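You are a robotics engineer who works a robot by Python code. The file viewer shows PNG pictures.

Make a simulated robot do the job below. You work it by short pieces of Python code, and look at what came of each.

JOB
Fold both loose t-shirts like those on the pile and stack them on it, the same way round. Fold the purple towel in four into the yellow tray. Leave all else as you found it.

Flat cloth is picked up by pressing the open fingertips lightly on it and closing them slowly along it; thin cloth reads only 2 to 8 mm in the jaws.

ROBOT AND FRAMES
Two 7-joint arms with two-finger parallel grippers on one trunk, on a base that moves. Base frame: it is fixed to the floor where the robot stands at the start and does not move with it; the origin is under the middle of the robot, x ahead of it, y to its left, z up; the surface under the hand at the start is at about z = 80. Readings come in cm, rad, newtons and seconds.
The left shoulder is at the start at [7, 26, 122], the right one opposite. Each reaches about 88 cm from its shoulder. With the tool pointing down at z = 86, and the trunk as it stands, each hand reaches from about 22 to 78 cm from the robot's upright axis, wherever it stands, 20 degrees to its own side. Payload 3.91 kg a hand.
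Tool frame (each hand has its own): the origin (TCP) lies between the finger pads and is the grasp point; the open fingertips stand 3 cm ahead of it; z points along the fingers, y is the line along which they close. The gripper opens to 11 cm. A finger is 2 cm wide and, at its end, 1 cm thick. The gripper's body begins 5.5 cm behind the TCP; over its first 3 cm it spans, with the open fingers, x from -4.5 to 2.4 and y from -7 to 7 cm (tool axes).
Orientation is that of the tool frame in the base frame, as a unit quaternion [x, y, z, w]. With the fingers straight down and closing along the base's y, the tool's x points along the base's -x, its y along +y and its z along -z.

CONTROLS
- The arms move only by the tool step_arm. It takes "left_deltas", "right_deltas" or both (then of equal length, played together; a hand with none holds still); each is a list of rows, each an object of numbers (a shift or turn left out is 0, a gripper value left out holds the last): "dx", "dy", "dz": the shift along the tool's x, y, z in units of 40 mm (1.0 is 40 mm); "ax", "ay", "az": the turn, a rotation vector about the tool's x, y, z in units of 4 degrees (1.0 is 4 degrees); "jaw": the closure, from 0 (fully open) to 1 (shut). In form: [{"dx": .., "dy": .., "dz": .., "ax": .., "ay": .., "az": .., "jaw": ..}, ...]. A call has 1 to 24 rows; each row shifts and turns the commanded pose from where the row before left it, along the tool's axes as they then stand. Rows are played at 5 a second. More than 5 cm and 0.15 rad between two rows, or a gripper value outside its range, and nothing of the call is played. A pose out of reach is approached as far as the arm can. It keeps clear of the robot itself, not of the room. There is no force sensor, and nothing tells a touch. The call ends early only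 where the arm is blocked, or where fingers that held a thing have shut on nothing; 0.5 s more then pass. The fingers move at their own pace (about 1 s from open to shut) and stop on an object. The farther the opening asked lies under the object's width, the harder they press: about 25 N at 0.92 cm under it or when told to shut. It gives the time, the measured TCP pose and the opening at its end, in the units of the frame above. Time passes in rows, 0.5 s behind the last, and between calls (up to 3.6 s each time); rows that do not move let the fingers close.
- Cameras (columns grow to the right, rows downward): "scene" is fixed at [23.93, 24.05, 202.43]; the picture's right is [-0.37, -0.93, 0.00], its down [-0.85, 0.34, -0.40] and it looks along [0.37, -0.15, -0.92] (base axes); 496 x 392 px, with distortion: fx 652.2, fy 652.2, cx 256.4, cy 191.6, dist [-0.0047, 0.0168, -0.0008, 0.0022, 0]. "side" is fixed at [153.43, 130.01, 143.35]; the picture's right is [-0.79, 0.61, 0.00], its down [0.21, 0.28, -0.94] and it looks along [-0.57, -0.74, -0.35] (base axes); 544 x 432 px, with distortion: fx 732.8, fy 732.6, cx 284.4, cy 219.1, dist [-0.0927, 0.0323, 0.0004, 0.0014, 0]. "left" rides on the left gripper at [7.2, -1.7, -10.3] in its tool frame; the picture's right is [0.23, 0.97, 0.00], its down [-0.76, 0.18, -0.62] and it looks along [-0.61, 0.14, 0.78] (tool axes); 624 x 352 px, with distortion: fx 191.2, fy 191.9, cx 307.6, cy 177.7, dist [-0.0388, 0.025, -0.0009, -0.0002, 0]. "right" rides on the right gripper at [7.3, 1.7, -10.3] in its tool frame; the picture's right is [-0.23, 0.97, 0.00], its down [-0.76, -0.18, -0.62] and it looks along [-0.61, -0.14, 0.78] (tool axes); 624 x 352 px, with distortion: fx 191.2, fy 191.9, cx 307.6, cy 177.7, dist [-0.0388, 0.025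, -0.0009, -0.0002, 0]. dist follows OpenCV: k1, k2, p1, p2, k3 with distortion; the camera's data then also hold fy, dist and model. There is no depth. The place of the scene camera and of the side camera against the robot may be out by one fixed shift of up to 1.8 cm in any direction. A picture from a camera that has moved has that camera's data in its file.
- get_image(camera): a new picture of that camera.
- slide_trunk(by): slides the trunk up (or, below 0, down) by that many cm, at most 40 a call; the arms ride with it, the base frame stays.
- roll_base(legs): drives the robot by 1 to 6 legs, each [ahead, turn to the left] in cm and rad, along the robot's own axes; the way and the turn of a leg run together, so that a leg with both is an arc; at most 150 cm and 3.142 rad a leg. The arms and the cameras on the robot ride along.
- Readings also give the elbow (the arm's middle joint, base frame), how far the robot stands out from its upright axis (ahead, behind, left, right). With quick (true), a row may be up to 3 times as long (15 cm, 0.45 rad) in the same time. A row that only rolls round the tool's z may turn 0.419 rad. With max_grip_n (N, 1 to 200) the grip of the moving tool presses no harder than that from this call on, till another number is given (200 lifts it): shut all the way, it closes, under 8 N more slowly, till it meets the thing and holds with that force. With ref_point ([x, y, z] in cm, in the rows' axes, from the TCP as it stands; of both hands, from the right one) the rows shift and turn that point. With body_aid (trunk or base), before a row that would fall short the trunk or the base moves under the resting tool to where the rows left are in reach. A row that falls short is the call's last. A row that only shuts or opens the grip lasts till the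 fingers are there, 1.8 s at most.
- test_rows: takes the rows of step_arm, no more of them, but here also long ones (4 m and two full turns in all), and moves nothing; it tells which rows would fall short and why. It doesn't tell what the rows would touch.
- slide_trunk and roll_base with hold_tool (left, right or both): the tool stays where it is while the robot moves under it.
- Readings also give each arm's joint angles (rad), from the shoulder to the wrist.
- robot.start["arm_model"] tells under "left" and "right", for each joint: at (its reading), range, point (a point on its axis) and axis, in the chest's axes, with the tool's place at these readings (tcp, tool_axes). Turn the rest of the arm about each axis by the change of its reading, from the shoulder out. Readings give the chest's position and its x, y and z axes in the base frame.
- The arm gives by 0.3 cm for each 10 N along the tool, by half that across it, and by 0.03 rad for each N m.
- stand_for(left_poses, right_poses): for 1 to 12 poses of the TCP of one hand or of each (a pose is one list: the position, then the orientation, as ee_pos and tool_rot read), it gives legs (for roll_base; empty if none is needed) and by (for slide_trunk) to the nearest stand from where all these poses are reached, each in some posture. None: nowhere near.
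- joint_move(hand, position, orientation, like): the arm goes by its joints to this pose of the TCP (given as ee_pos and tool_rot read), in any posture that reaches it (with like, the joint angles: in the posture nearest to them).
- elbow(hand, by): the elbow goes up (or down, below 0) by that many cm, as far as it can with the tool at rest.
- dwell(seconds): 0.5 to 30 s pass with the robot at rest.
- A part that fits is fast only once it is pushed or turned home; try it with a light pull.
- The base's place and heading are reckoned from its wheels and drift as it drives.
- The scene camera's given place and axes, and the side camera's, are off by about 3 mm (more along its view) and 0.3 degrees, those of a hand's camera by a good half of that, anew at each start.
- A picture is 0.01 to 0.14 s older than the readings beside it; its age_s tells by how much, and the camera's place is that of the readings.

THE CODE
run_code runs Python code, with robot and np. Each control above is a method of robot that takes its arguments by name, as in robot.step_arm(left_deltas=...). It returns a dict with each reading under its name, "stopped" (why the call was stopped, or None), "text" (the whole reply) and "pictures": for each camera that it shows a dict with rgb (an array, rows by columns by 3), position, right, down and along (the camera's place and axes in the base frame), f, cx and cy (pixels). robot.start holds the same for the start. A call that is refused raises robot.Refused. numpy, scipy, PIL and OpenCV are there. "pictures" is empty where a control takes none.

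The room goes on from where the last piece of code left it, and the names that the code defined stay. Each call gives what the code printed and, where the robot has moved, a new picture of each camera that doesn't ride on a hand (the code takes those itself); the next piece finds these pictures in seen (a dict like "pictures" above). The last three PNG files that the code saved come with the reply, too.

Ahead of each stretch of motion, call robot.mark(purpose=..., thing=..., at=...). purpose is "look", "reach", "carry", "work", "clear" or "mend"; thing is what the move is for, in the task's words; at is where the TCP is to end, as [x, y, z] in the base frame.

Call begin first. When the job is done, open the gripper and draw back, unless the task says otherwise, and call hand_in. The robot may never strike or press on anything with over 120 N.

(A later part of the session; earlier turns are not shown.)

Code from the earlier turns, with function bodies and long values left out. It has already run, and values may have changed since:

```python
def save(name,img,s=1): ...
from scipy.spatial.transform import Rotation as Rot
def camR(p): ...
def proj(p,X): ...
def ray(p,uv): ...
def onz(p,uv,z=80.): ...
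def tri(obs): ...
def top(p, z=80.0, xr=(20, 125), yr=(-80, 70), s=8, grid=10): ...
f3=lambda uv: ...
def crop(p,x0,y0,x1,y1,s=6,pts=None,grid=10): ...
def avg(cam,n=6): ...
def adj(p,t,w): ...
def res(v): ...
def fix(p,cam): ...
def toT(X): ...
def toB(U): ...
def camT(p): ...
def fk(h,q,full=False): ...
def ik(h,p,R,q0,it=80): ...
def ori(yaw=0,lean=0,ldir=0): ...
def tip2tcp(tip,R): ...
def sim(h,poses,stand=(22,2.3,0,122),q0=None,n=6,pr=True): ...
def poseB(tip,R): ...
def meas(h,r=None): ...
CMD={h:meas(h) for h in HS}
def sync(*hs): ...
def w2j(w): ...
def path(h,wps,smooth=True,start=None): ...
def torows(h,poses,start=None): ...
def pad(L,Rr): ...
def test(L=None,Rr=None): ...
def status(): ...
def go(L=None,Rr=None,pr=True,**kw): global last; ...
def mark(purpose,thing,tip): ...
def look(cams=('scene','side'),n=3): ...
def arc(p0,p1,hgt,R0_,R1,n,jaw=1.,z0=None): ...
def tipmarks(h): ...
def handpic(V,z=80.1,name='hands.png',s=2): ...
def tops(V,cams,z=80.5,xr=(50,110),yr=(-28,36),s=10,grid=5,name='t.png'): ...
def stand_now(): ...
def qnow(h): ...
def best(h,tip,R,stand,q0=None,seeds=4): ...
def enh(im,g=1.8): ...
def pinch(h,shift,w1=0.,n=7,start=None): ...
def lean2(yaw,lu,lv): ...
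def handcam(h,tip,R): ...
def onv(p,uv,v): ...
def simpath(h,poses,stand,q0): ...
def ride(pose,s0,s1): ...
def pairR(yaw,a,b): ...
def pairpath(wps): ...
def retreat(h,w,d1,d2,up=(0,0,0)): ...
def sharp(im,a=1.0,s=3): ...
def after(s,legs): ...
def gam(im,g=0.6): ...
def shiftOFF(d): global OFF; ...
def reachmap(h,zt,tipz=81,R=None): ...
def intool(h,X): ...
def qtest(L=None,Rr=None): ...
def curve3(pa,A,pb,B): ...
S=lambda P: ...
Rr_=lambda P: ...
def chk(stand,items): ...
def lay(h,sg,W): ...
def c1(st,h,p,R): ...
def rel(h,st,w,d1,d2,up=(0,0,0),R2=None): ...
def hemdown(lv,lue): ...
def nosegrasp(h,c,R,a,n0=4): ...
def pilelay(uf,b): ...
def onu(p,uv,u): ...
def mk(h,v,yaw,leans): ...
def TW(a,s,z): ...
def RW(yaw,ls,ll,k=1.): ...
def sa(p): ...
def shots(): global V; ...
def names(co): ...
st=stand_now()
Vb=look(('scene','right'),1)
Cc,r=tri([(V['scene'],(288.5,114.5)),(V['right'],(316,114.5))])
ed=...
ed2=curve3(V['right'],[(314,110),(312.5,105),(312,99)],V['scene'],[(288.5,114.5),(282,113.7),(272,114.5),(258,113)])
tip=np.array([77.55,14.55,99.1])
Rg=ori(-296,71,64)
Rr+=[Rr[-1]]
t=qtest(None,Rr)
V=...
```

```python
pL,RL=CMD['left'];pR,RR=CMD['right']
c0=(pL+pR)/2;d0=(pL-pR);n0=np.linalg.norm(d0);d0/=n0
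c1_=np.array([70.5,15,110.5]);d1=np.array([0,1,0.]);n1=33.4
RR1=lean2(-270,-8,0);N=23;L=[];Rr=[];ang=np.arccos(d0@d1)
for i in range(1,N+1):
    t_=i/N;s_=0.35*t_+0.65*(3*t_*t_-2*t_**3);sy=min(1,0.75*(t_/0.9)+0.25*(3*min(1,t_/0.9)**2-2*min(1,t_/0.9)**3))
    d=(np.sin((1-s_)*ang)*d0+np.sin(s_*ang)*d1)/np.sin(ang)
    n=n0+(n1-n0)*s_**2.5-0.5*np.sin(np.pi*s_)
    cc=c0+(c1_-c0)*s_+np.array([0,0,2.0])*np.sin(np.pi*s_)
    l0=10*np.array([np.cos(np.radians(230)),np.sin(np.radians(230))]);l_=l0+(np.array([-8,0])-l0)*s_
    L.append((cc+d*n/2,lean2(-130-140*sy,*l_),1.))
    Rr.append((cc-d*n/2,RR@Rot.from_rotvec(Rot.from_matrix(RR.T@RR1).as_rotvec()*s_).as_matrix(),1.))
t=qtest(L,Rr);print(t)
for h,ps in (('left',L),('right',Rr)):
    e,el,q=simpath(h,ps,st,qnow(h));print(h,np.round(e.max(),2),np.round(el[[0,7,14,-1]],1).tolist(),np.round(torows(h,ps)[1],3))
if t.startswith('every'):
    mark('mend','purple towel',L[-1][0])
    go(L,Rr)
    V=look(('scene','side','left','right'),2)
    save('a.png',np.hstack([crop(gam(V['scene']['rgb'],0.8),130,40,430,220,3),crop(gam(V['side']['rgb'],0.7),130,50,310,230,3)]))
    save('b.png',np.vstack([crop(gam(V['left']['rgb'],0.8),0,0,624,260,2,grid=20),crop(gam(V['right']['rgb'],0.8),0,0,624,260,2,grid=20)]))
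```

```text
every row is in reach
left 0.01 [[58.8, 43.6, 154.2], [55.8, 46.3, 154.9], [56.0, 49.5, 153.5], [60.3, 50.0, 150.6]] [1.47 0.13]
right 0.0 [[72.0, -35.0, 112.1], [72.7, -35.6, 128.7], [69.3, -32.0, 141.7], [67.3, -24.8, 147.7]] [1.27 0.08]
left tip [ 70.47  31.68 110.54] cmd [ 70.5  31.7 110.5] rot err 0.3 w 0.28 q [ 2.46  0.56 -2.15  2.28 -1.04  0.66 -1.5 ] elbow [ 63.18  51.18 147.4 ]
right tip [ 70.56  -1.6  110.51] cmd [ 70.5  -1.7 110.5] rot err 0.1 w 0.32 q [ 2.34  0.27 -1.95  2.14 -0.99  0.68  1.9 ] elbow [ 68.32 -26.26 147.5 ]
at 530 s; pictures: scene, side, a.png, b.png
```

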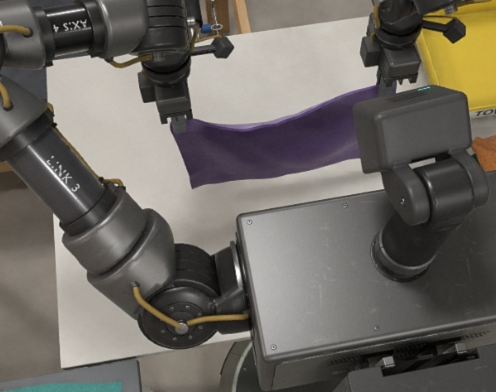

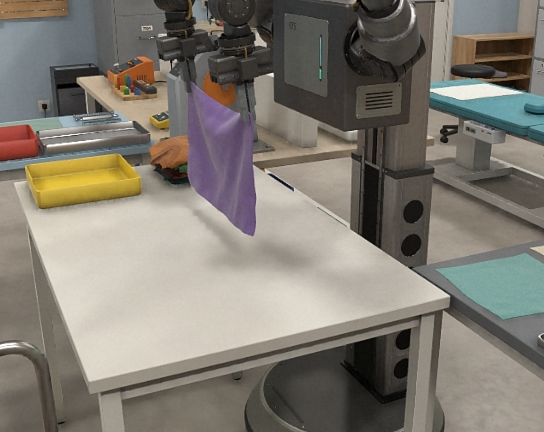

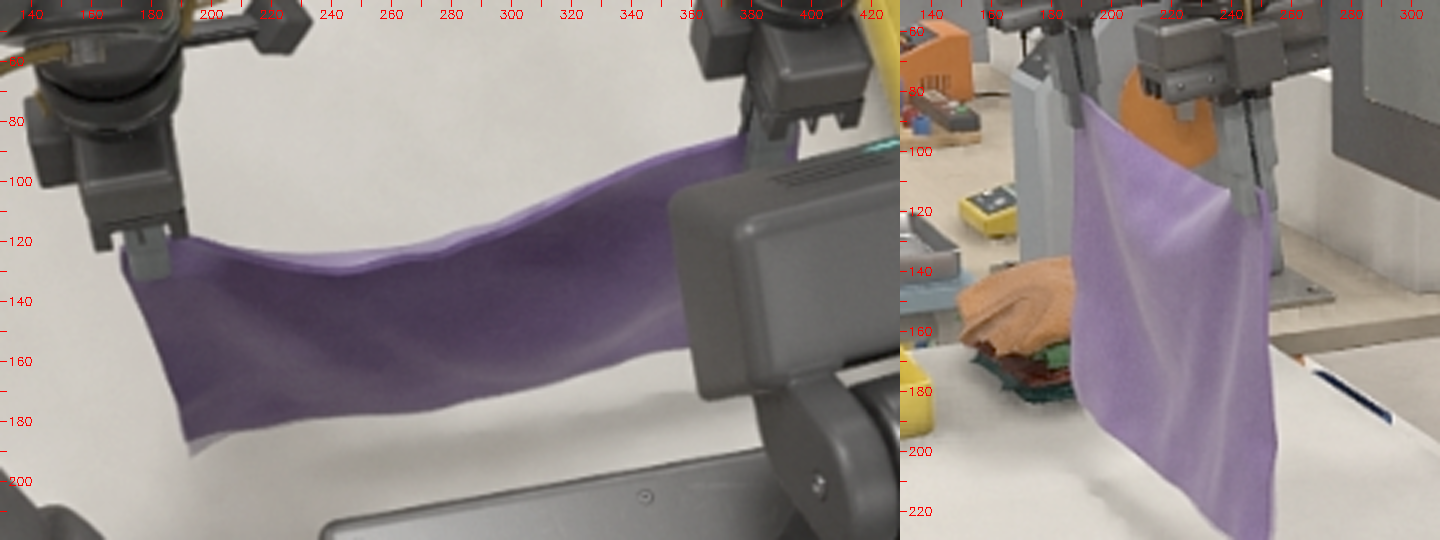

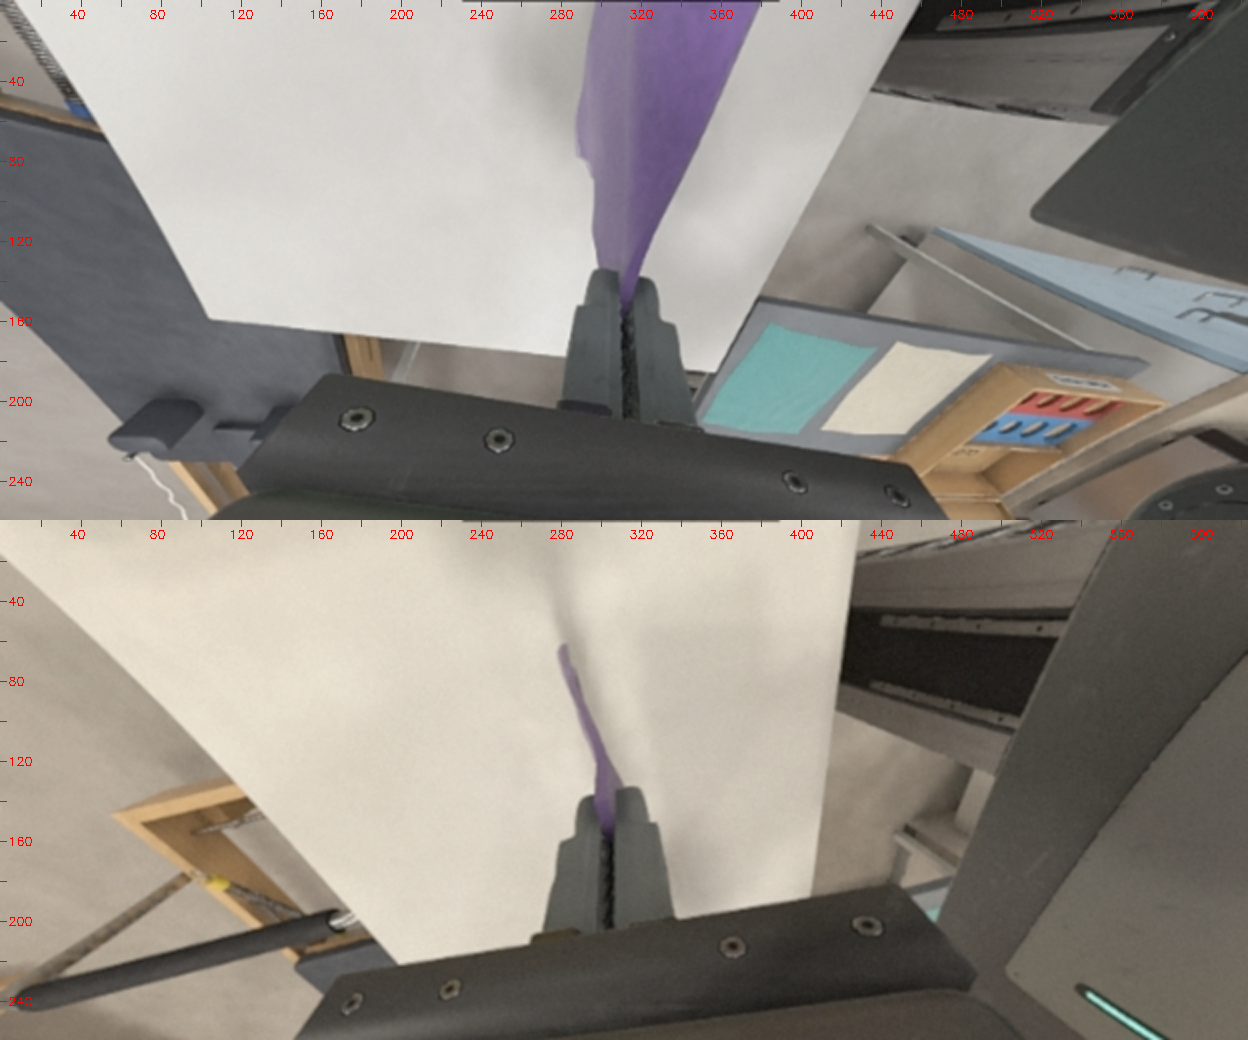

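```python
vL,vR=32.1,-2.1
W=[(5,69.5,105.8),(4,72,102.8),(5,78.5,100.2),(5,86.5,95.4),(5,91.8,91)]
L=mk('left',vL,-270,[-9,-12,-14,-14,-12]);Rr=mk('right',vR,-270,[-9,-12,-14,-14,-12])
t=qtest(L,Rr);print(t)
def shots():
    global V
    V=look(('scene','side','left','right'),3)
    save('a.png',np.hstack([crop(gam(V['scene']['rgb'],0.8),140,50,380,190,4),crop(gam(V['side']['rgb'],0.7),110,176,240,288,5)]))
    save('b.png',np.vstack([crop(gam(V['left']['rgb'],0.8),0,0,624,260,2,grid=20),crop(gam(V['right']['rgb'],0.8),0,0,624,260,2,grid=20)]))
    tops(V,('scene','side','left','right'),z=80.4,xr=(70,96),yr=(-8,38),s=17,grid=2)
if t.startswith('every'):
    mark('work','purple towel',L[-1][0])
    go(L,Rr);shots()
```

```text
every row is in reach
left tip [91.82 32.23 91.09] cmd [91.8 32.1 91. ] rot err 0.6 w 0.28 q [ 1.8   0.26 -2.27  1.21 -1.17  0.59 -2.21] elbow [ 77.52  40.55 129.1 ]
right tip [91.79 -2.   91.07] cmd [91.8 -2.1 91. ] rot err 0.3 w 0.32 q [ 1.78 -0.02 -2.26  1.06 -1.15  0.69  1.08] elbow [ 78.14 -15.77 128.2 ]
at 536 s; pictures: scene, side, a.png, b.png, t.png
```

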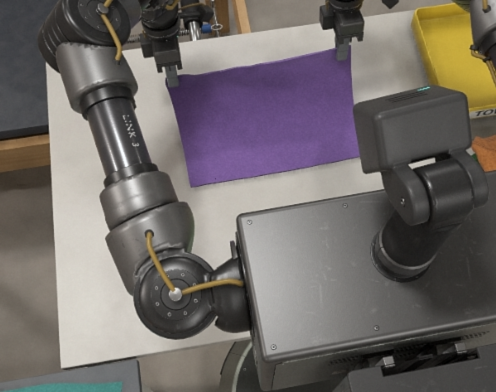

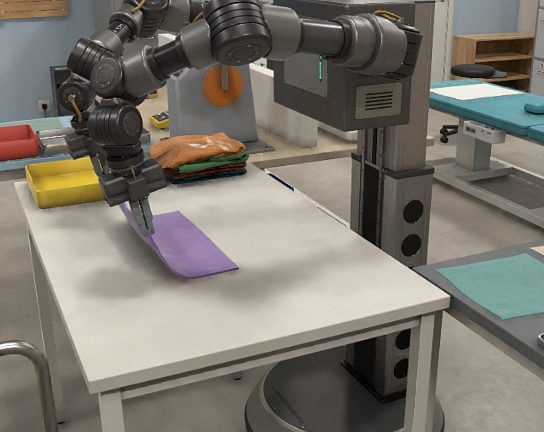

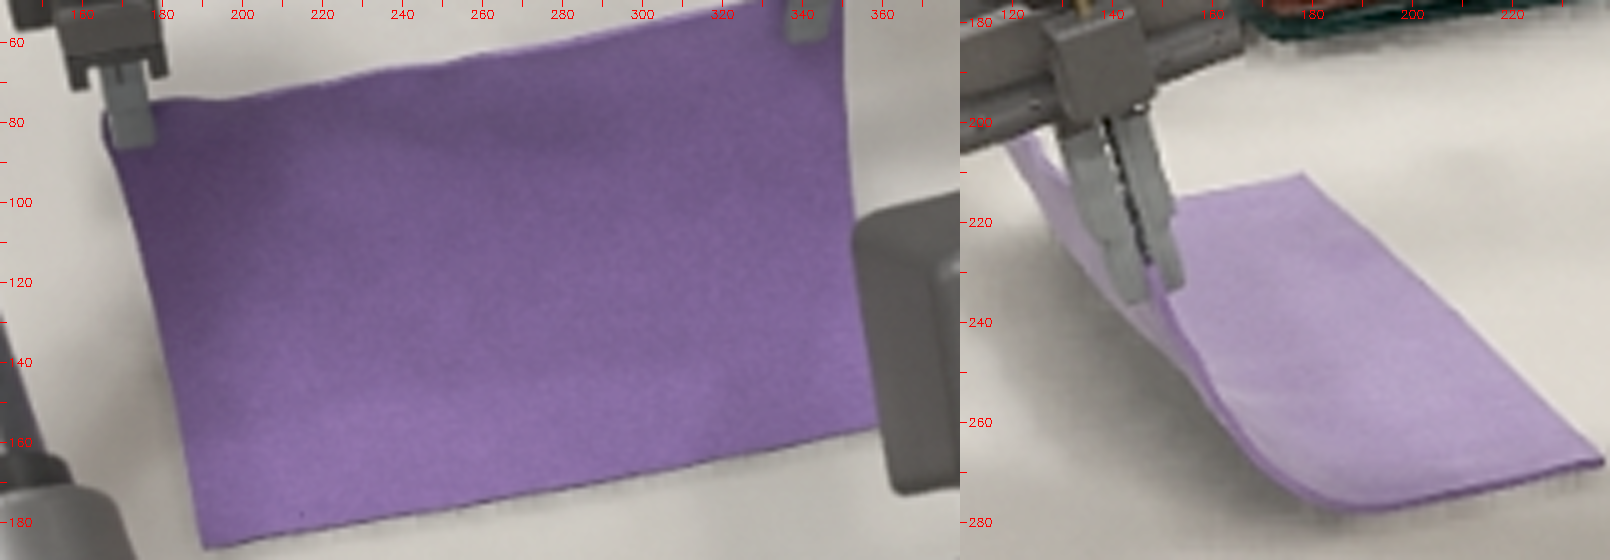

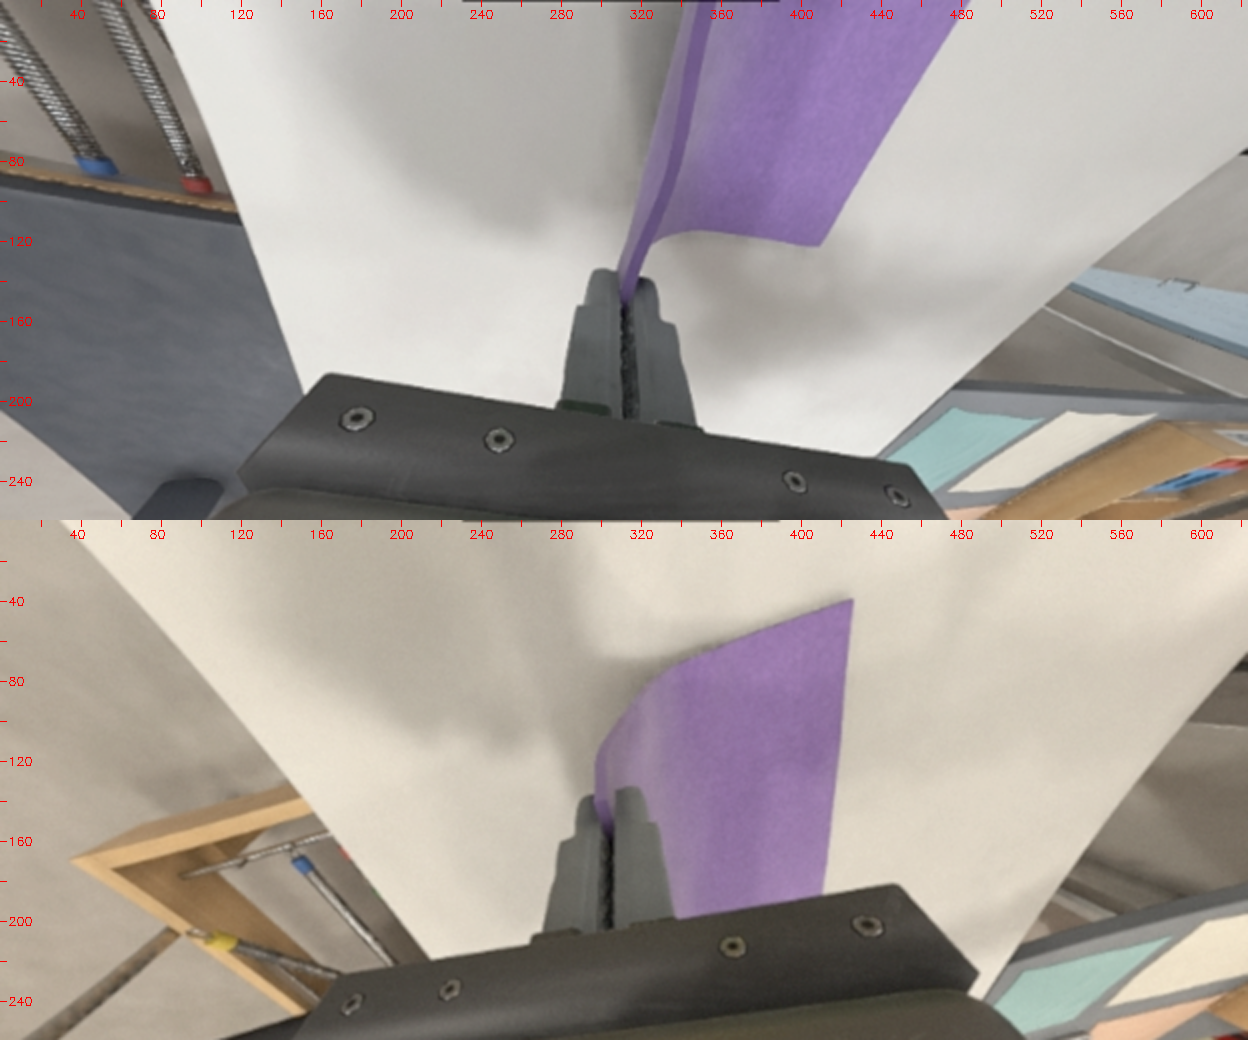

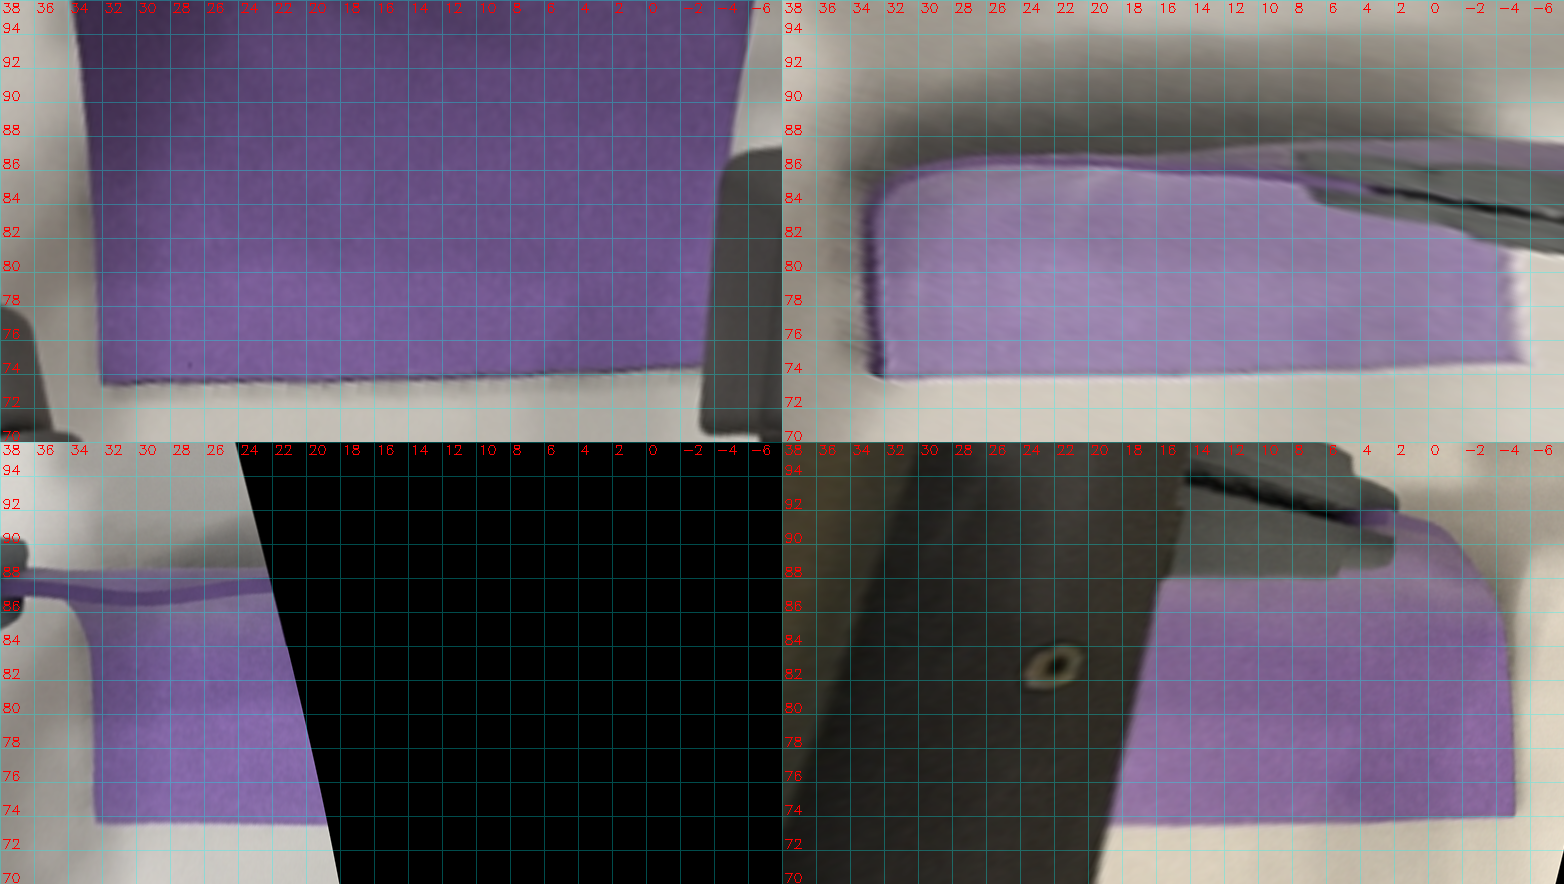

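```python
Bc=(np.ravel(onz(V['left'],(409,122),80.3))*0.7+np.ravel(onz(V['scene'],(190.3,186.3),80.3))*0.3);Dc=np.ravel(onz(V['right'],(425.5,39),80.3));print(Bc,Dc)
eL=(Bc-Dc);Ln=np.linalg.norm(eL);eL/=Ln;eS=np.array([eL[1],-eL[0],0]);hd=np.degrees(np.arctan2(eS[1],eS[0]));print(Ln,hd,sa(CMD['left'][0]),sa(CMD['right'][0]))
aR=1.9;aL=aR+34.2
L=path('left',[(4,TW(aL+0.5,13.2,91),RW(-270,0,0),None),(4,TW(aL+0.15,8.8,90.4),RW(-270,13,0),None),(4,TW(aL,5.0,88),RW(-270,27,0),None),(5,TW(aL,2.1,84.2),RW(-270,38,0),None)])
Rr=path('right',[(4,TW(aR+0.5,13.2,91),RW(-270,0,0),None),(4,TW(aR+0.15,9.1,90.4),RW(-270,13,0),None),(4,TW(aR,5.3,88),RW(-270,27,0),None),(5,TW(aR,2.4,84.2),RW(-270,38,0),None)])
print([round(float(np.linalg.norm(a[0]-b[0])),1) for a,b in zip(L,Rr)])
t=qtest(L,Rr);print(t)
for h,a_ in (('left',aL),('right',aR)):
    R_=RW(-270,38,0);p_=TW(a_,1.8,81.35);print(c1(st,h,p_,R_),c1(st,h,p_-3.5*R_[:,2],R_))
if t.startswith('every'):
    mark('work','purple towel',L[-1][0])
    go(L,Rr);shots()
```

```text
[73.65 32.22 80.3 ] [74.01 -5.06 80.3 ]
37.28001379608708 0.5574180842024379 [37.  18.1] [ 2.8 17.8]
[34.2, 34.2, 34.2, 34.2, 34.2, 34.2, 34.2, 34.2, 34.2, 34.2, 34.2, 34.2, 34.2, 34.2, 34.2, 34.2, 34.2]
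left hand would fall short: row 17 (row 17: joint 3, 5 at its end (1 is at the shoulder); short by 0.5 cm and 0.035 rad; another posture of the arm reaches the last pose;
0.0 0.0
0.1 0.7
at 536 s; pictures: scene, side
```

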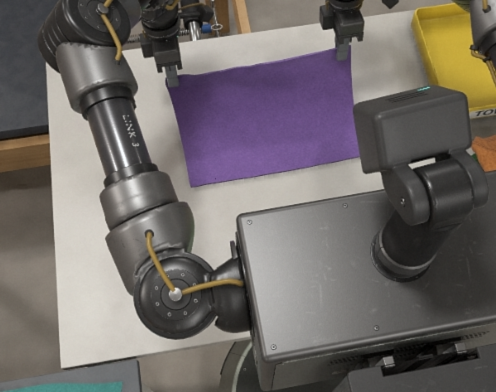

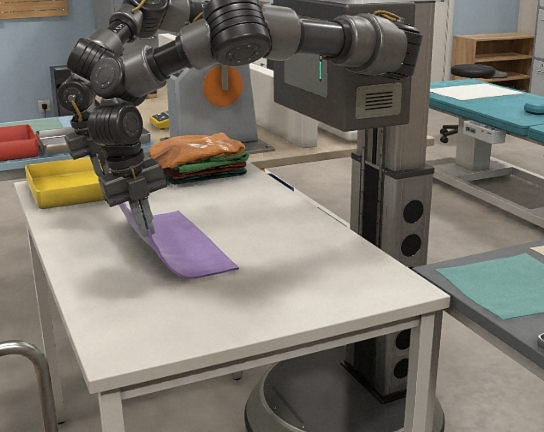

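```python
for lf in (34,32,30):
    Rf=RW(-270,lf,0)
    L=path('left',[(4,TW(aL+0.5,13.2,91),RW(-270,0,0),None),(4,TW(aL+0.15,8.8,90.4),RW(-270,12,0),None),(4,TW(aL,5.0,88),RW(-270,24,0),None),(5,TW(aL,2.1,84.2),Rf,None)])
    Rr=path('right',[(4,TW(aR+0.5,13.2,91),RW(-270,0,0),None),(4,TW(aR+0.15,9.1,90.4),RW(-270,12,0),None),(4,TW(aR,5.3,88),RW(-270,24,0),None),(5,TW(aR,2.4,84.2),Rf,None)])
    ex=lambda a_:[(TW(a_,1.5,82.5),Rf,1.),(TW(a_,1.3,81.3),Rf,1.),(TW(a_,1.3,81.3)-3.2*Rf[:,2],Rf,1.)]
    t=qtest(L+ex(aL),Rr+ex(aR));print(lf,t)
    if t.startswith('every'): break
if t.startswith('every'):
    mark('work','purple towel',L[-1][0])
    go(L,Rr);shots()
```

```text
34 left hand would fall short: row 20 (row 20: joint 3, 5 at its end (1 is at the shoulder); short by 2.1 cm and 0.0 rad; another posture of the arm reaches the last pose; w
32 every row is in reach
left tip [75.77 31.06 84.31] cmd [75.76 31.06 84.2 ] rot err 0.4 w 0.28 q [ 1.65  0.24 -2.41  2.43 -1.32 -1.01 -0.85] elbow [ 78.23  40.09 123.  ]
right tip [76.36 -3.1  84.29] cmd [76.39 -3.14 84.2 ] rot err 0.2 w 0.32 q [ 1.69 -0.1  -2.35  2.29 -1.3  -0.8   2.44] elbow [ 78.26 -12.98 124.8 ]
at 540 s; pictures: scene, side, a.png, b.png, t.png
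```

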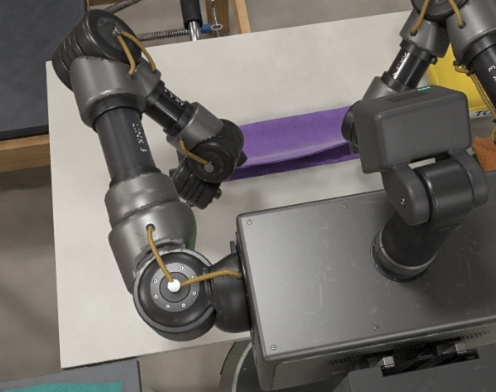

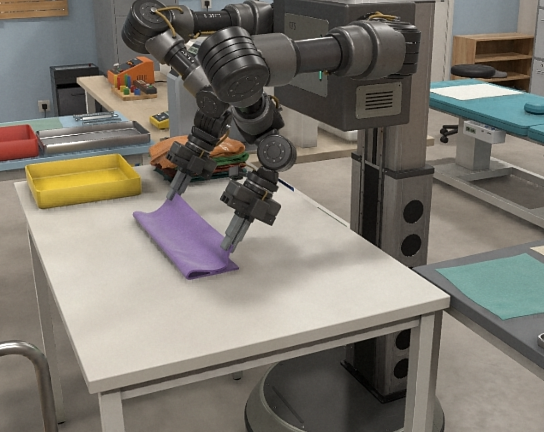

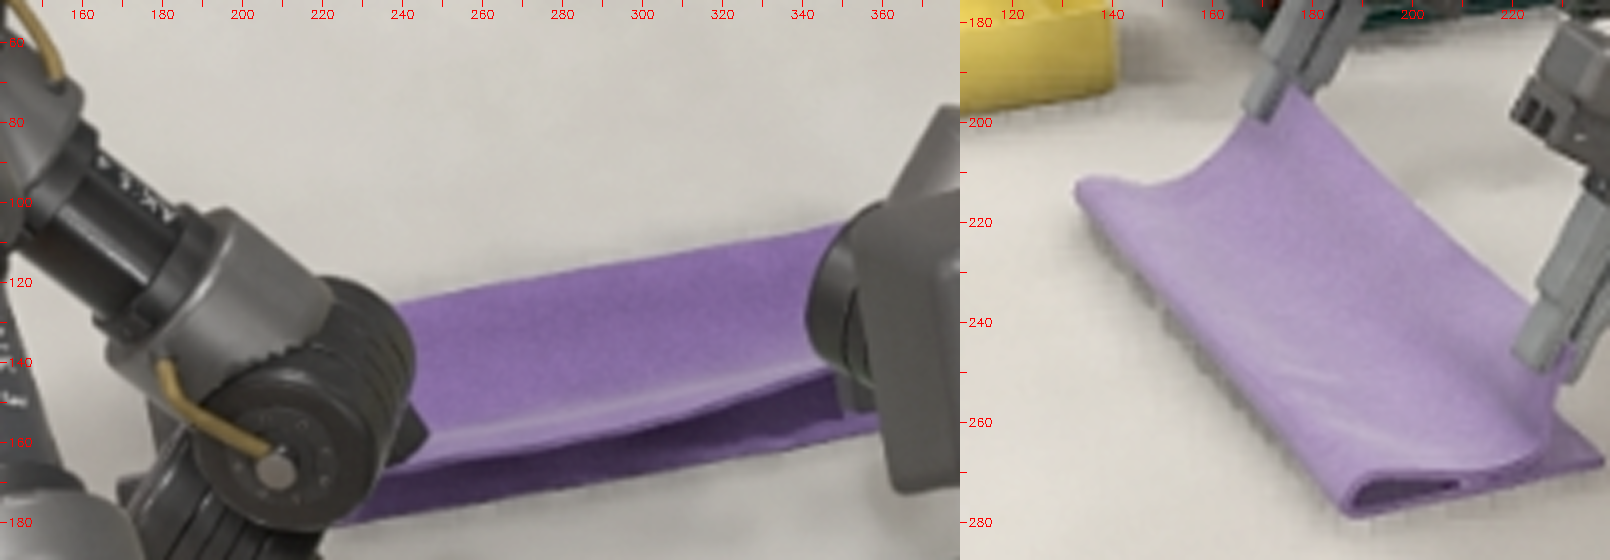

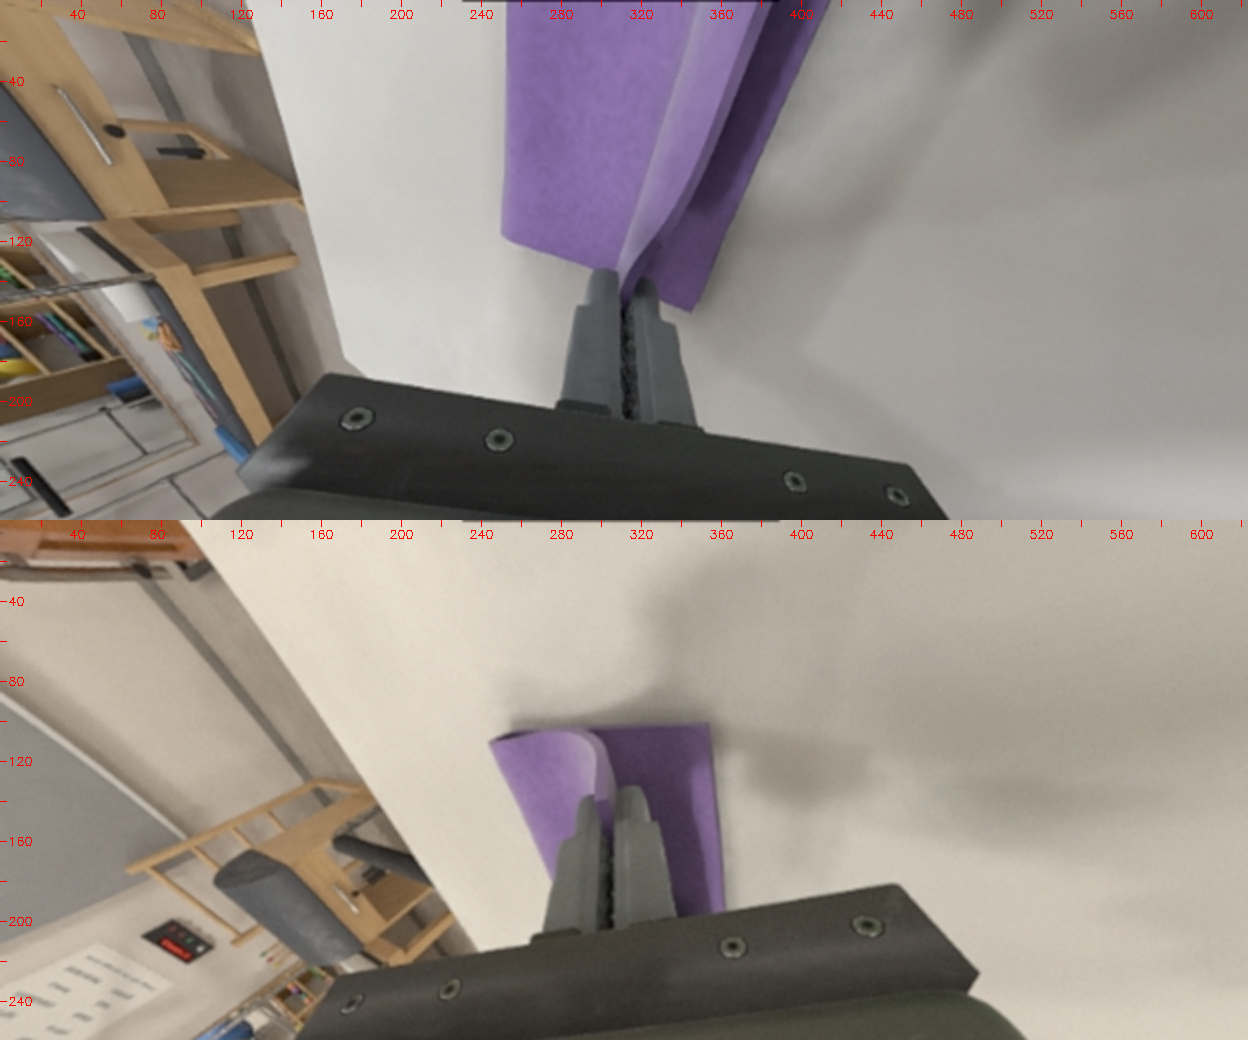

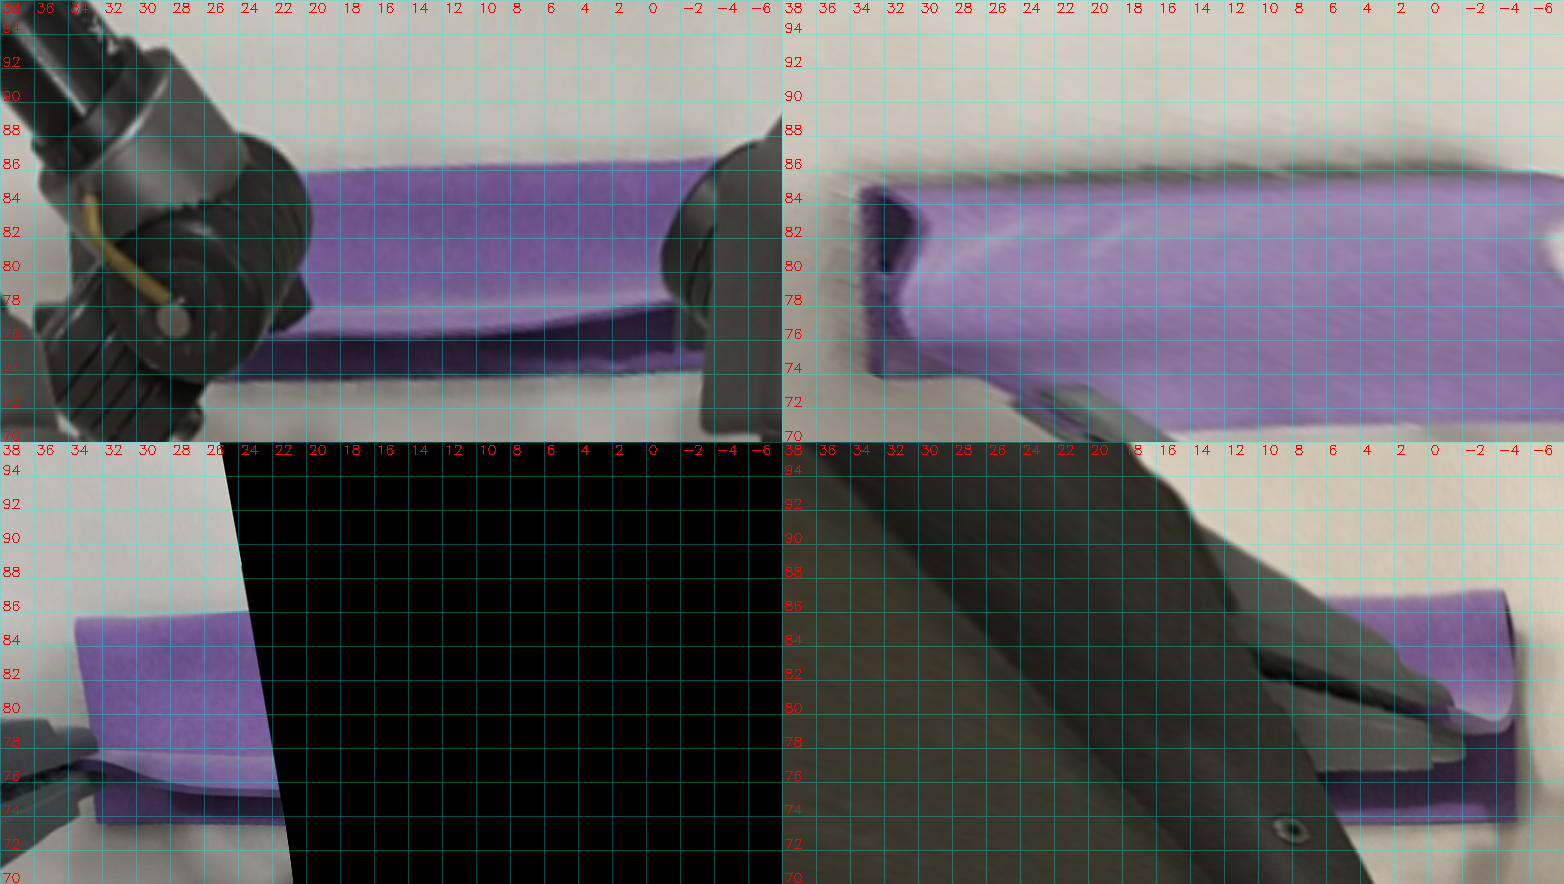

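```python
Rf=RW(-270,32,0);yax=Rf[:,1]*np.sign(Rf[2,1])
def setrel(h,a_,s_,R2,end):
    p_=TW(a_,s_,81.3)
    P_=path(h,[(5,p_,None,None)]);P_+=[P_[-1]]
    q_=p_+yax*0.7
    P_+=path(h,[(3,q_,None,1.8),(4,q_-Rf[:,2]*2.8-eS*0.5,RW(-270,30,0),2.0),(4,q_-Rf[:,2]*2.8-eS*0.5+np.array(end),R2,2.6)],start=P_[-1])
    return P_
L=setrel('left',aL,1.1,RW(-270,16,0),(0,2.5,6));Rr=setrel('right',aR,2.0,RW(-270,16,0),(0,0,6))
t=qtest(L,Rr);print(t)
if t.startswith('every'):
    mark('work','purple towel',L[5][0])
    go(L[:6],Rr[:6],pr=False)
    mark('clear','purple towel',L[-1][0])
    go(L[6:],Rr[6:]);shots()
```

```text
every row is in reach
left tip [73.32 33.58 90.09] cmd [73.37 33.53 90.05] rot err 0.3 w 2.42 q [ 1.88  0.54 -2.24  2.49 -1.12 -0.49 -1.3 ] elbow [ 73.52  50.64 130.9 ]
right tip [74.6  -3.1  90.15] cmd [74.6  -3.16 90.05] rot err 0.2 w 2.62 q [ 1.87  0.12 -2.13  2.32 -1.14 -0.36  2.1 ] elbow [ 77.51 -20.92 131.9 ]
at 544 s; pictures: scene, side, a.png, b.png, t.png
```

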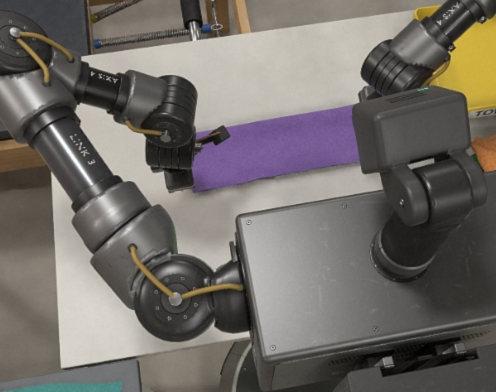

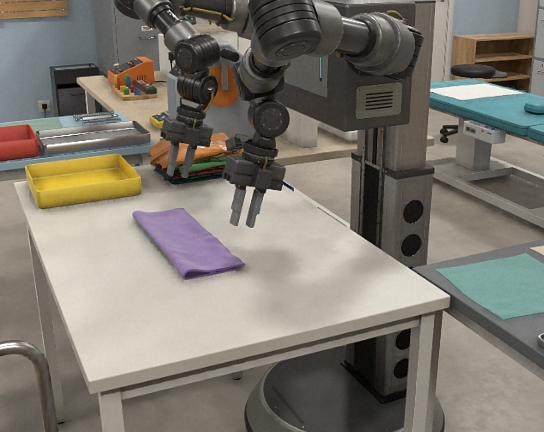

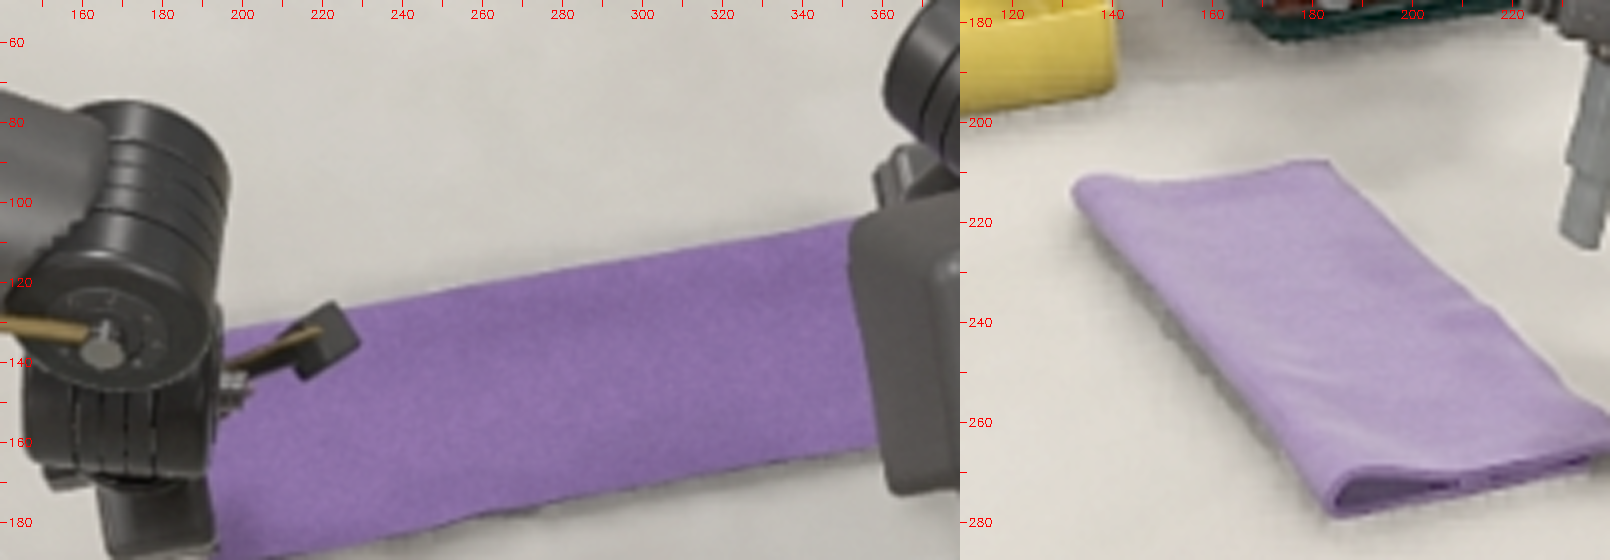

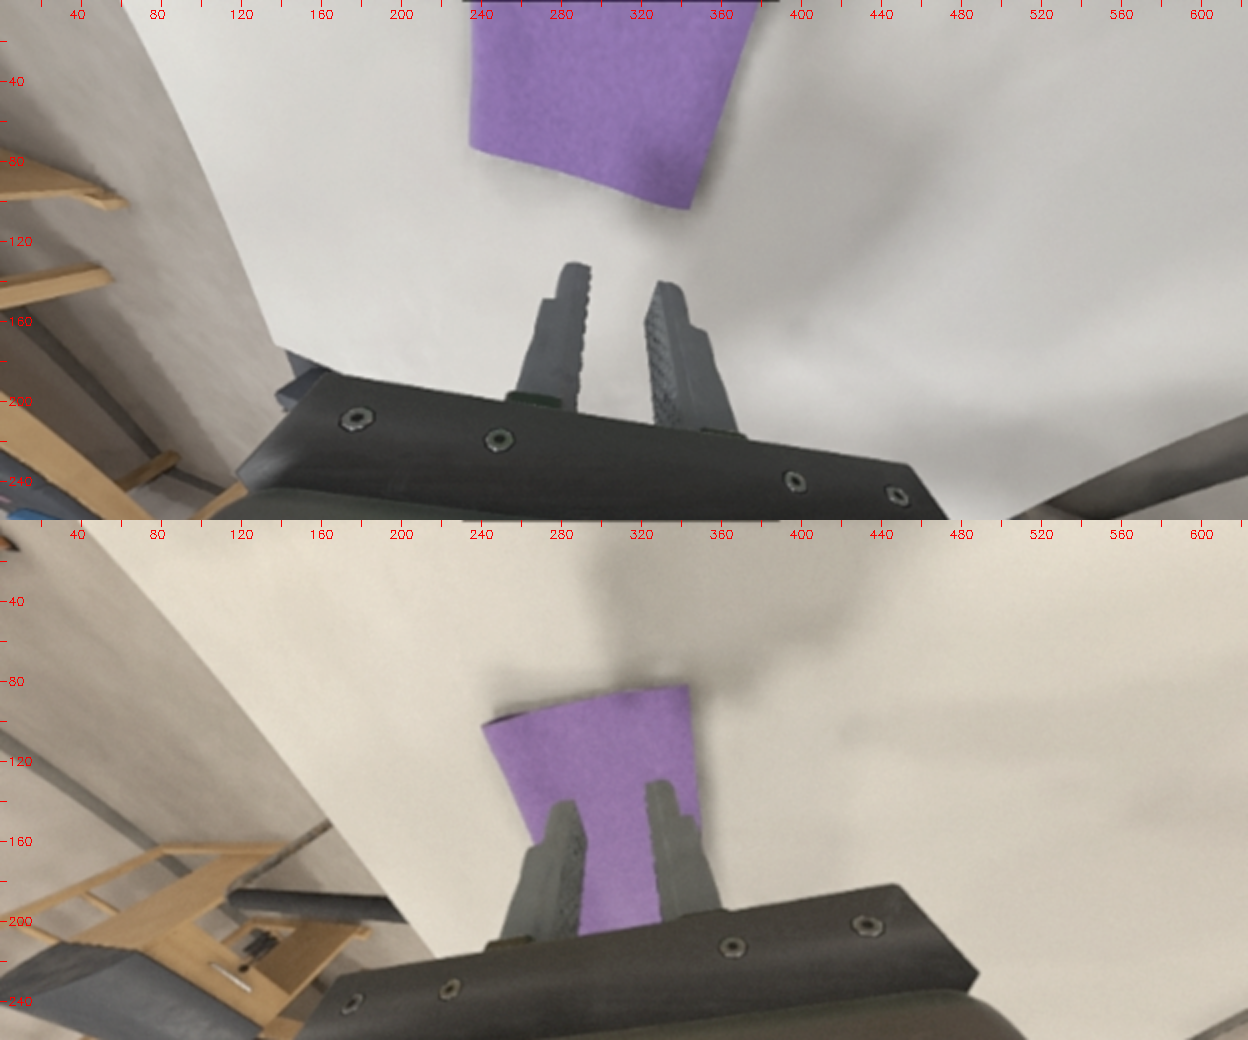

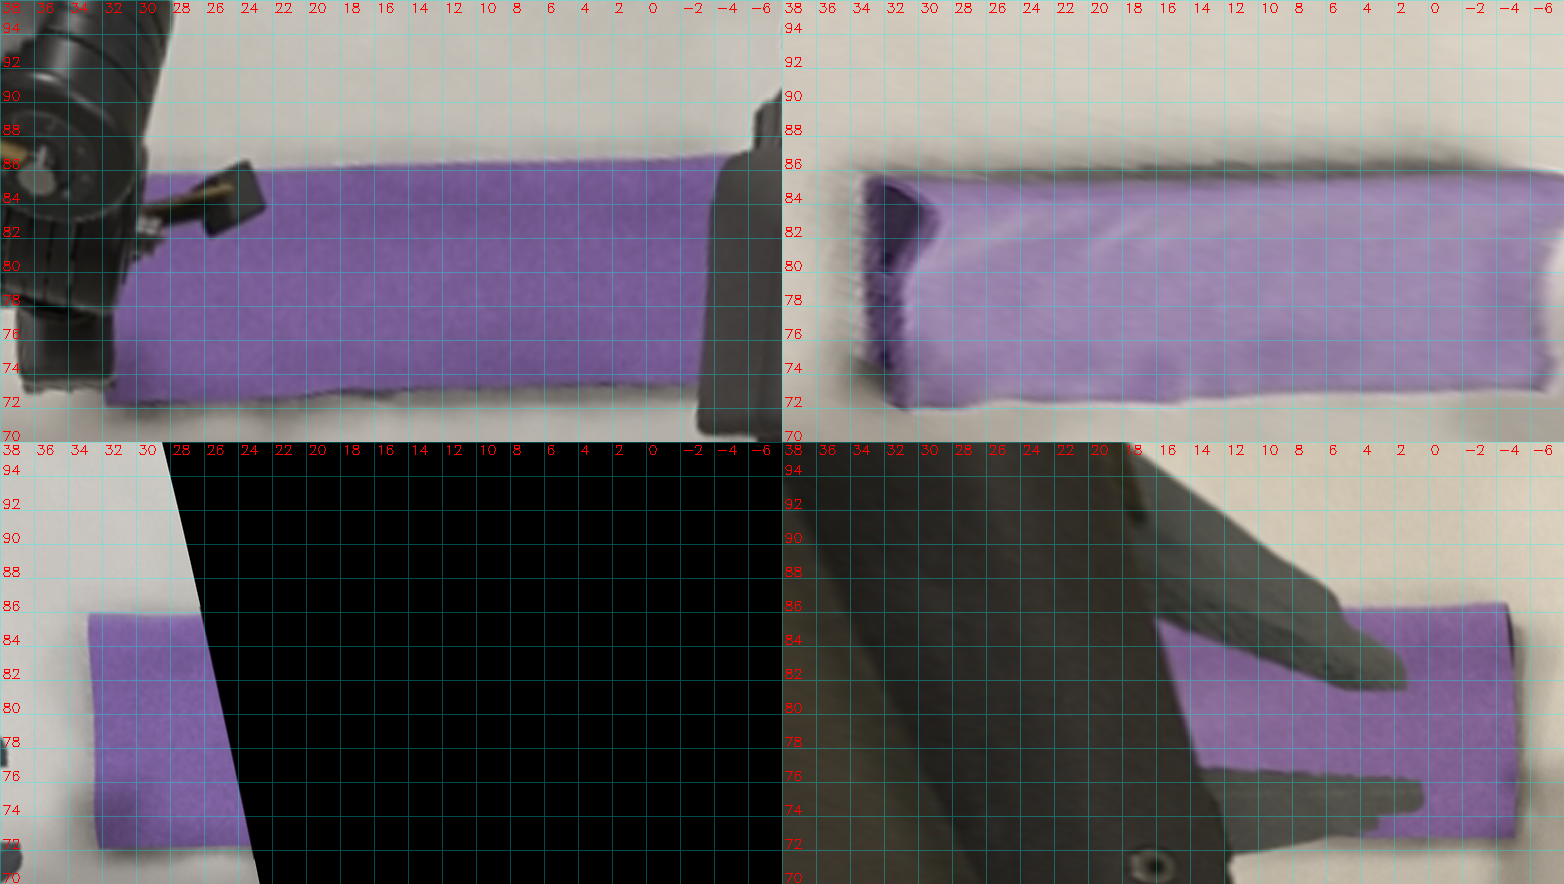

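```python
hd=1.3;Rv_=lean2(-180+hd,0,0);tip=np.array([79.5,14.15,80.42])
Rr=path('right',[(9,(78.5,9,89.5),lean2(-203,4,0),4.4),(4,(79.5,14.15,84),Rv_,4.7),(4,tip,None,None)]);Rr+=[Rr[-1]]
L=path('left',[(9,(74,44,101),lean2(-270,3,0),4.0)])
t=qtest(L,Rr);print(t)
for h,ps in (('left',L),('right',Rr)):
    e,el,q=simpath(h,ps,st,qnow(h));print(h,np.round(e.max(),2),np.round(el[[0,7,-1]],1).tolist(),np.round(torows(h,ps)[1],3))
if t.startswith('every'):
    mark('reach','purple towel',tip)
    if go(L,Rr): go(None,pinch('right',(0,0),n=9))
    V=look(('scene','side','right'),2)
    save('a.png',np.hstack([crop(gam(V['scene']['rgb'],0.8),160,70,400,210,4),crop(gam(V['side']['rgb'],0.7),120,176,250,288,5)]))
    save('b.png',crop(gam(V['right']['rgb'],0.8),0,0,624,260,2,grid=20))
```

```text
every row is in reach
left 0.0 [[71.7, 53.6, 131.4], [60.6, 63.2, 136.6], [60.3, 63.4, 136.9]] [2.24 0.03]
right 0.01 [[76.7, -20.0, 131.6], [76.7, -13.0, 131.1], [75.8, -4.8, 123.9]] [2.31 0.13]
left tip [ 73.81  44.   101.13] cmd [ 74.  44. 101.] rot err 0.3 w 4.02 q [ 2.27  0.93 -2.22  2.32 -1.24  0.2  -1.84] elbow [ 60.95  62.05 136.8 ]
right tip [79.49 14.24 80.72] cmd [79.5  14.15 80.42] rot err 0.3 w 4.7 q [ 1.6  -0.23 -2.11  1.41 -1.04  0.11  0.07] elbow [ 77.01  -7.63 121.8 ]
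left tip [ 73.8   43.99 101.11] cmd [ 74.  44. 101.] rot err 0.3 w 4.02 q [ 2.27  0.93 -2.22  2.32 -1.24  0.2  -1.84] elbow [ 60.95  62.05 136.8 ]
right tip [79.52 14.21 80.73] cmd [79.5  14.15 80.42] rot err 0.3 w 1.04 q [ 1.6  -0.23 -2.11  1.41 -1.04  0.11  0.07] elbow [ 76.99  -7.53 121.8 ]
at 552 s; pictures: scene, side, a.png, b.png
```

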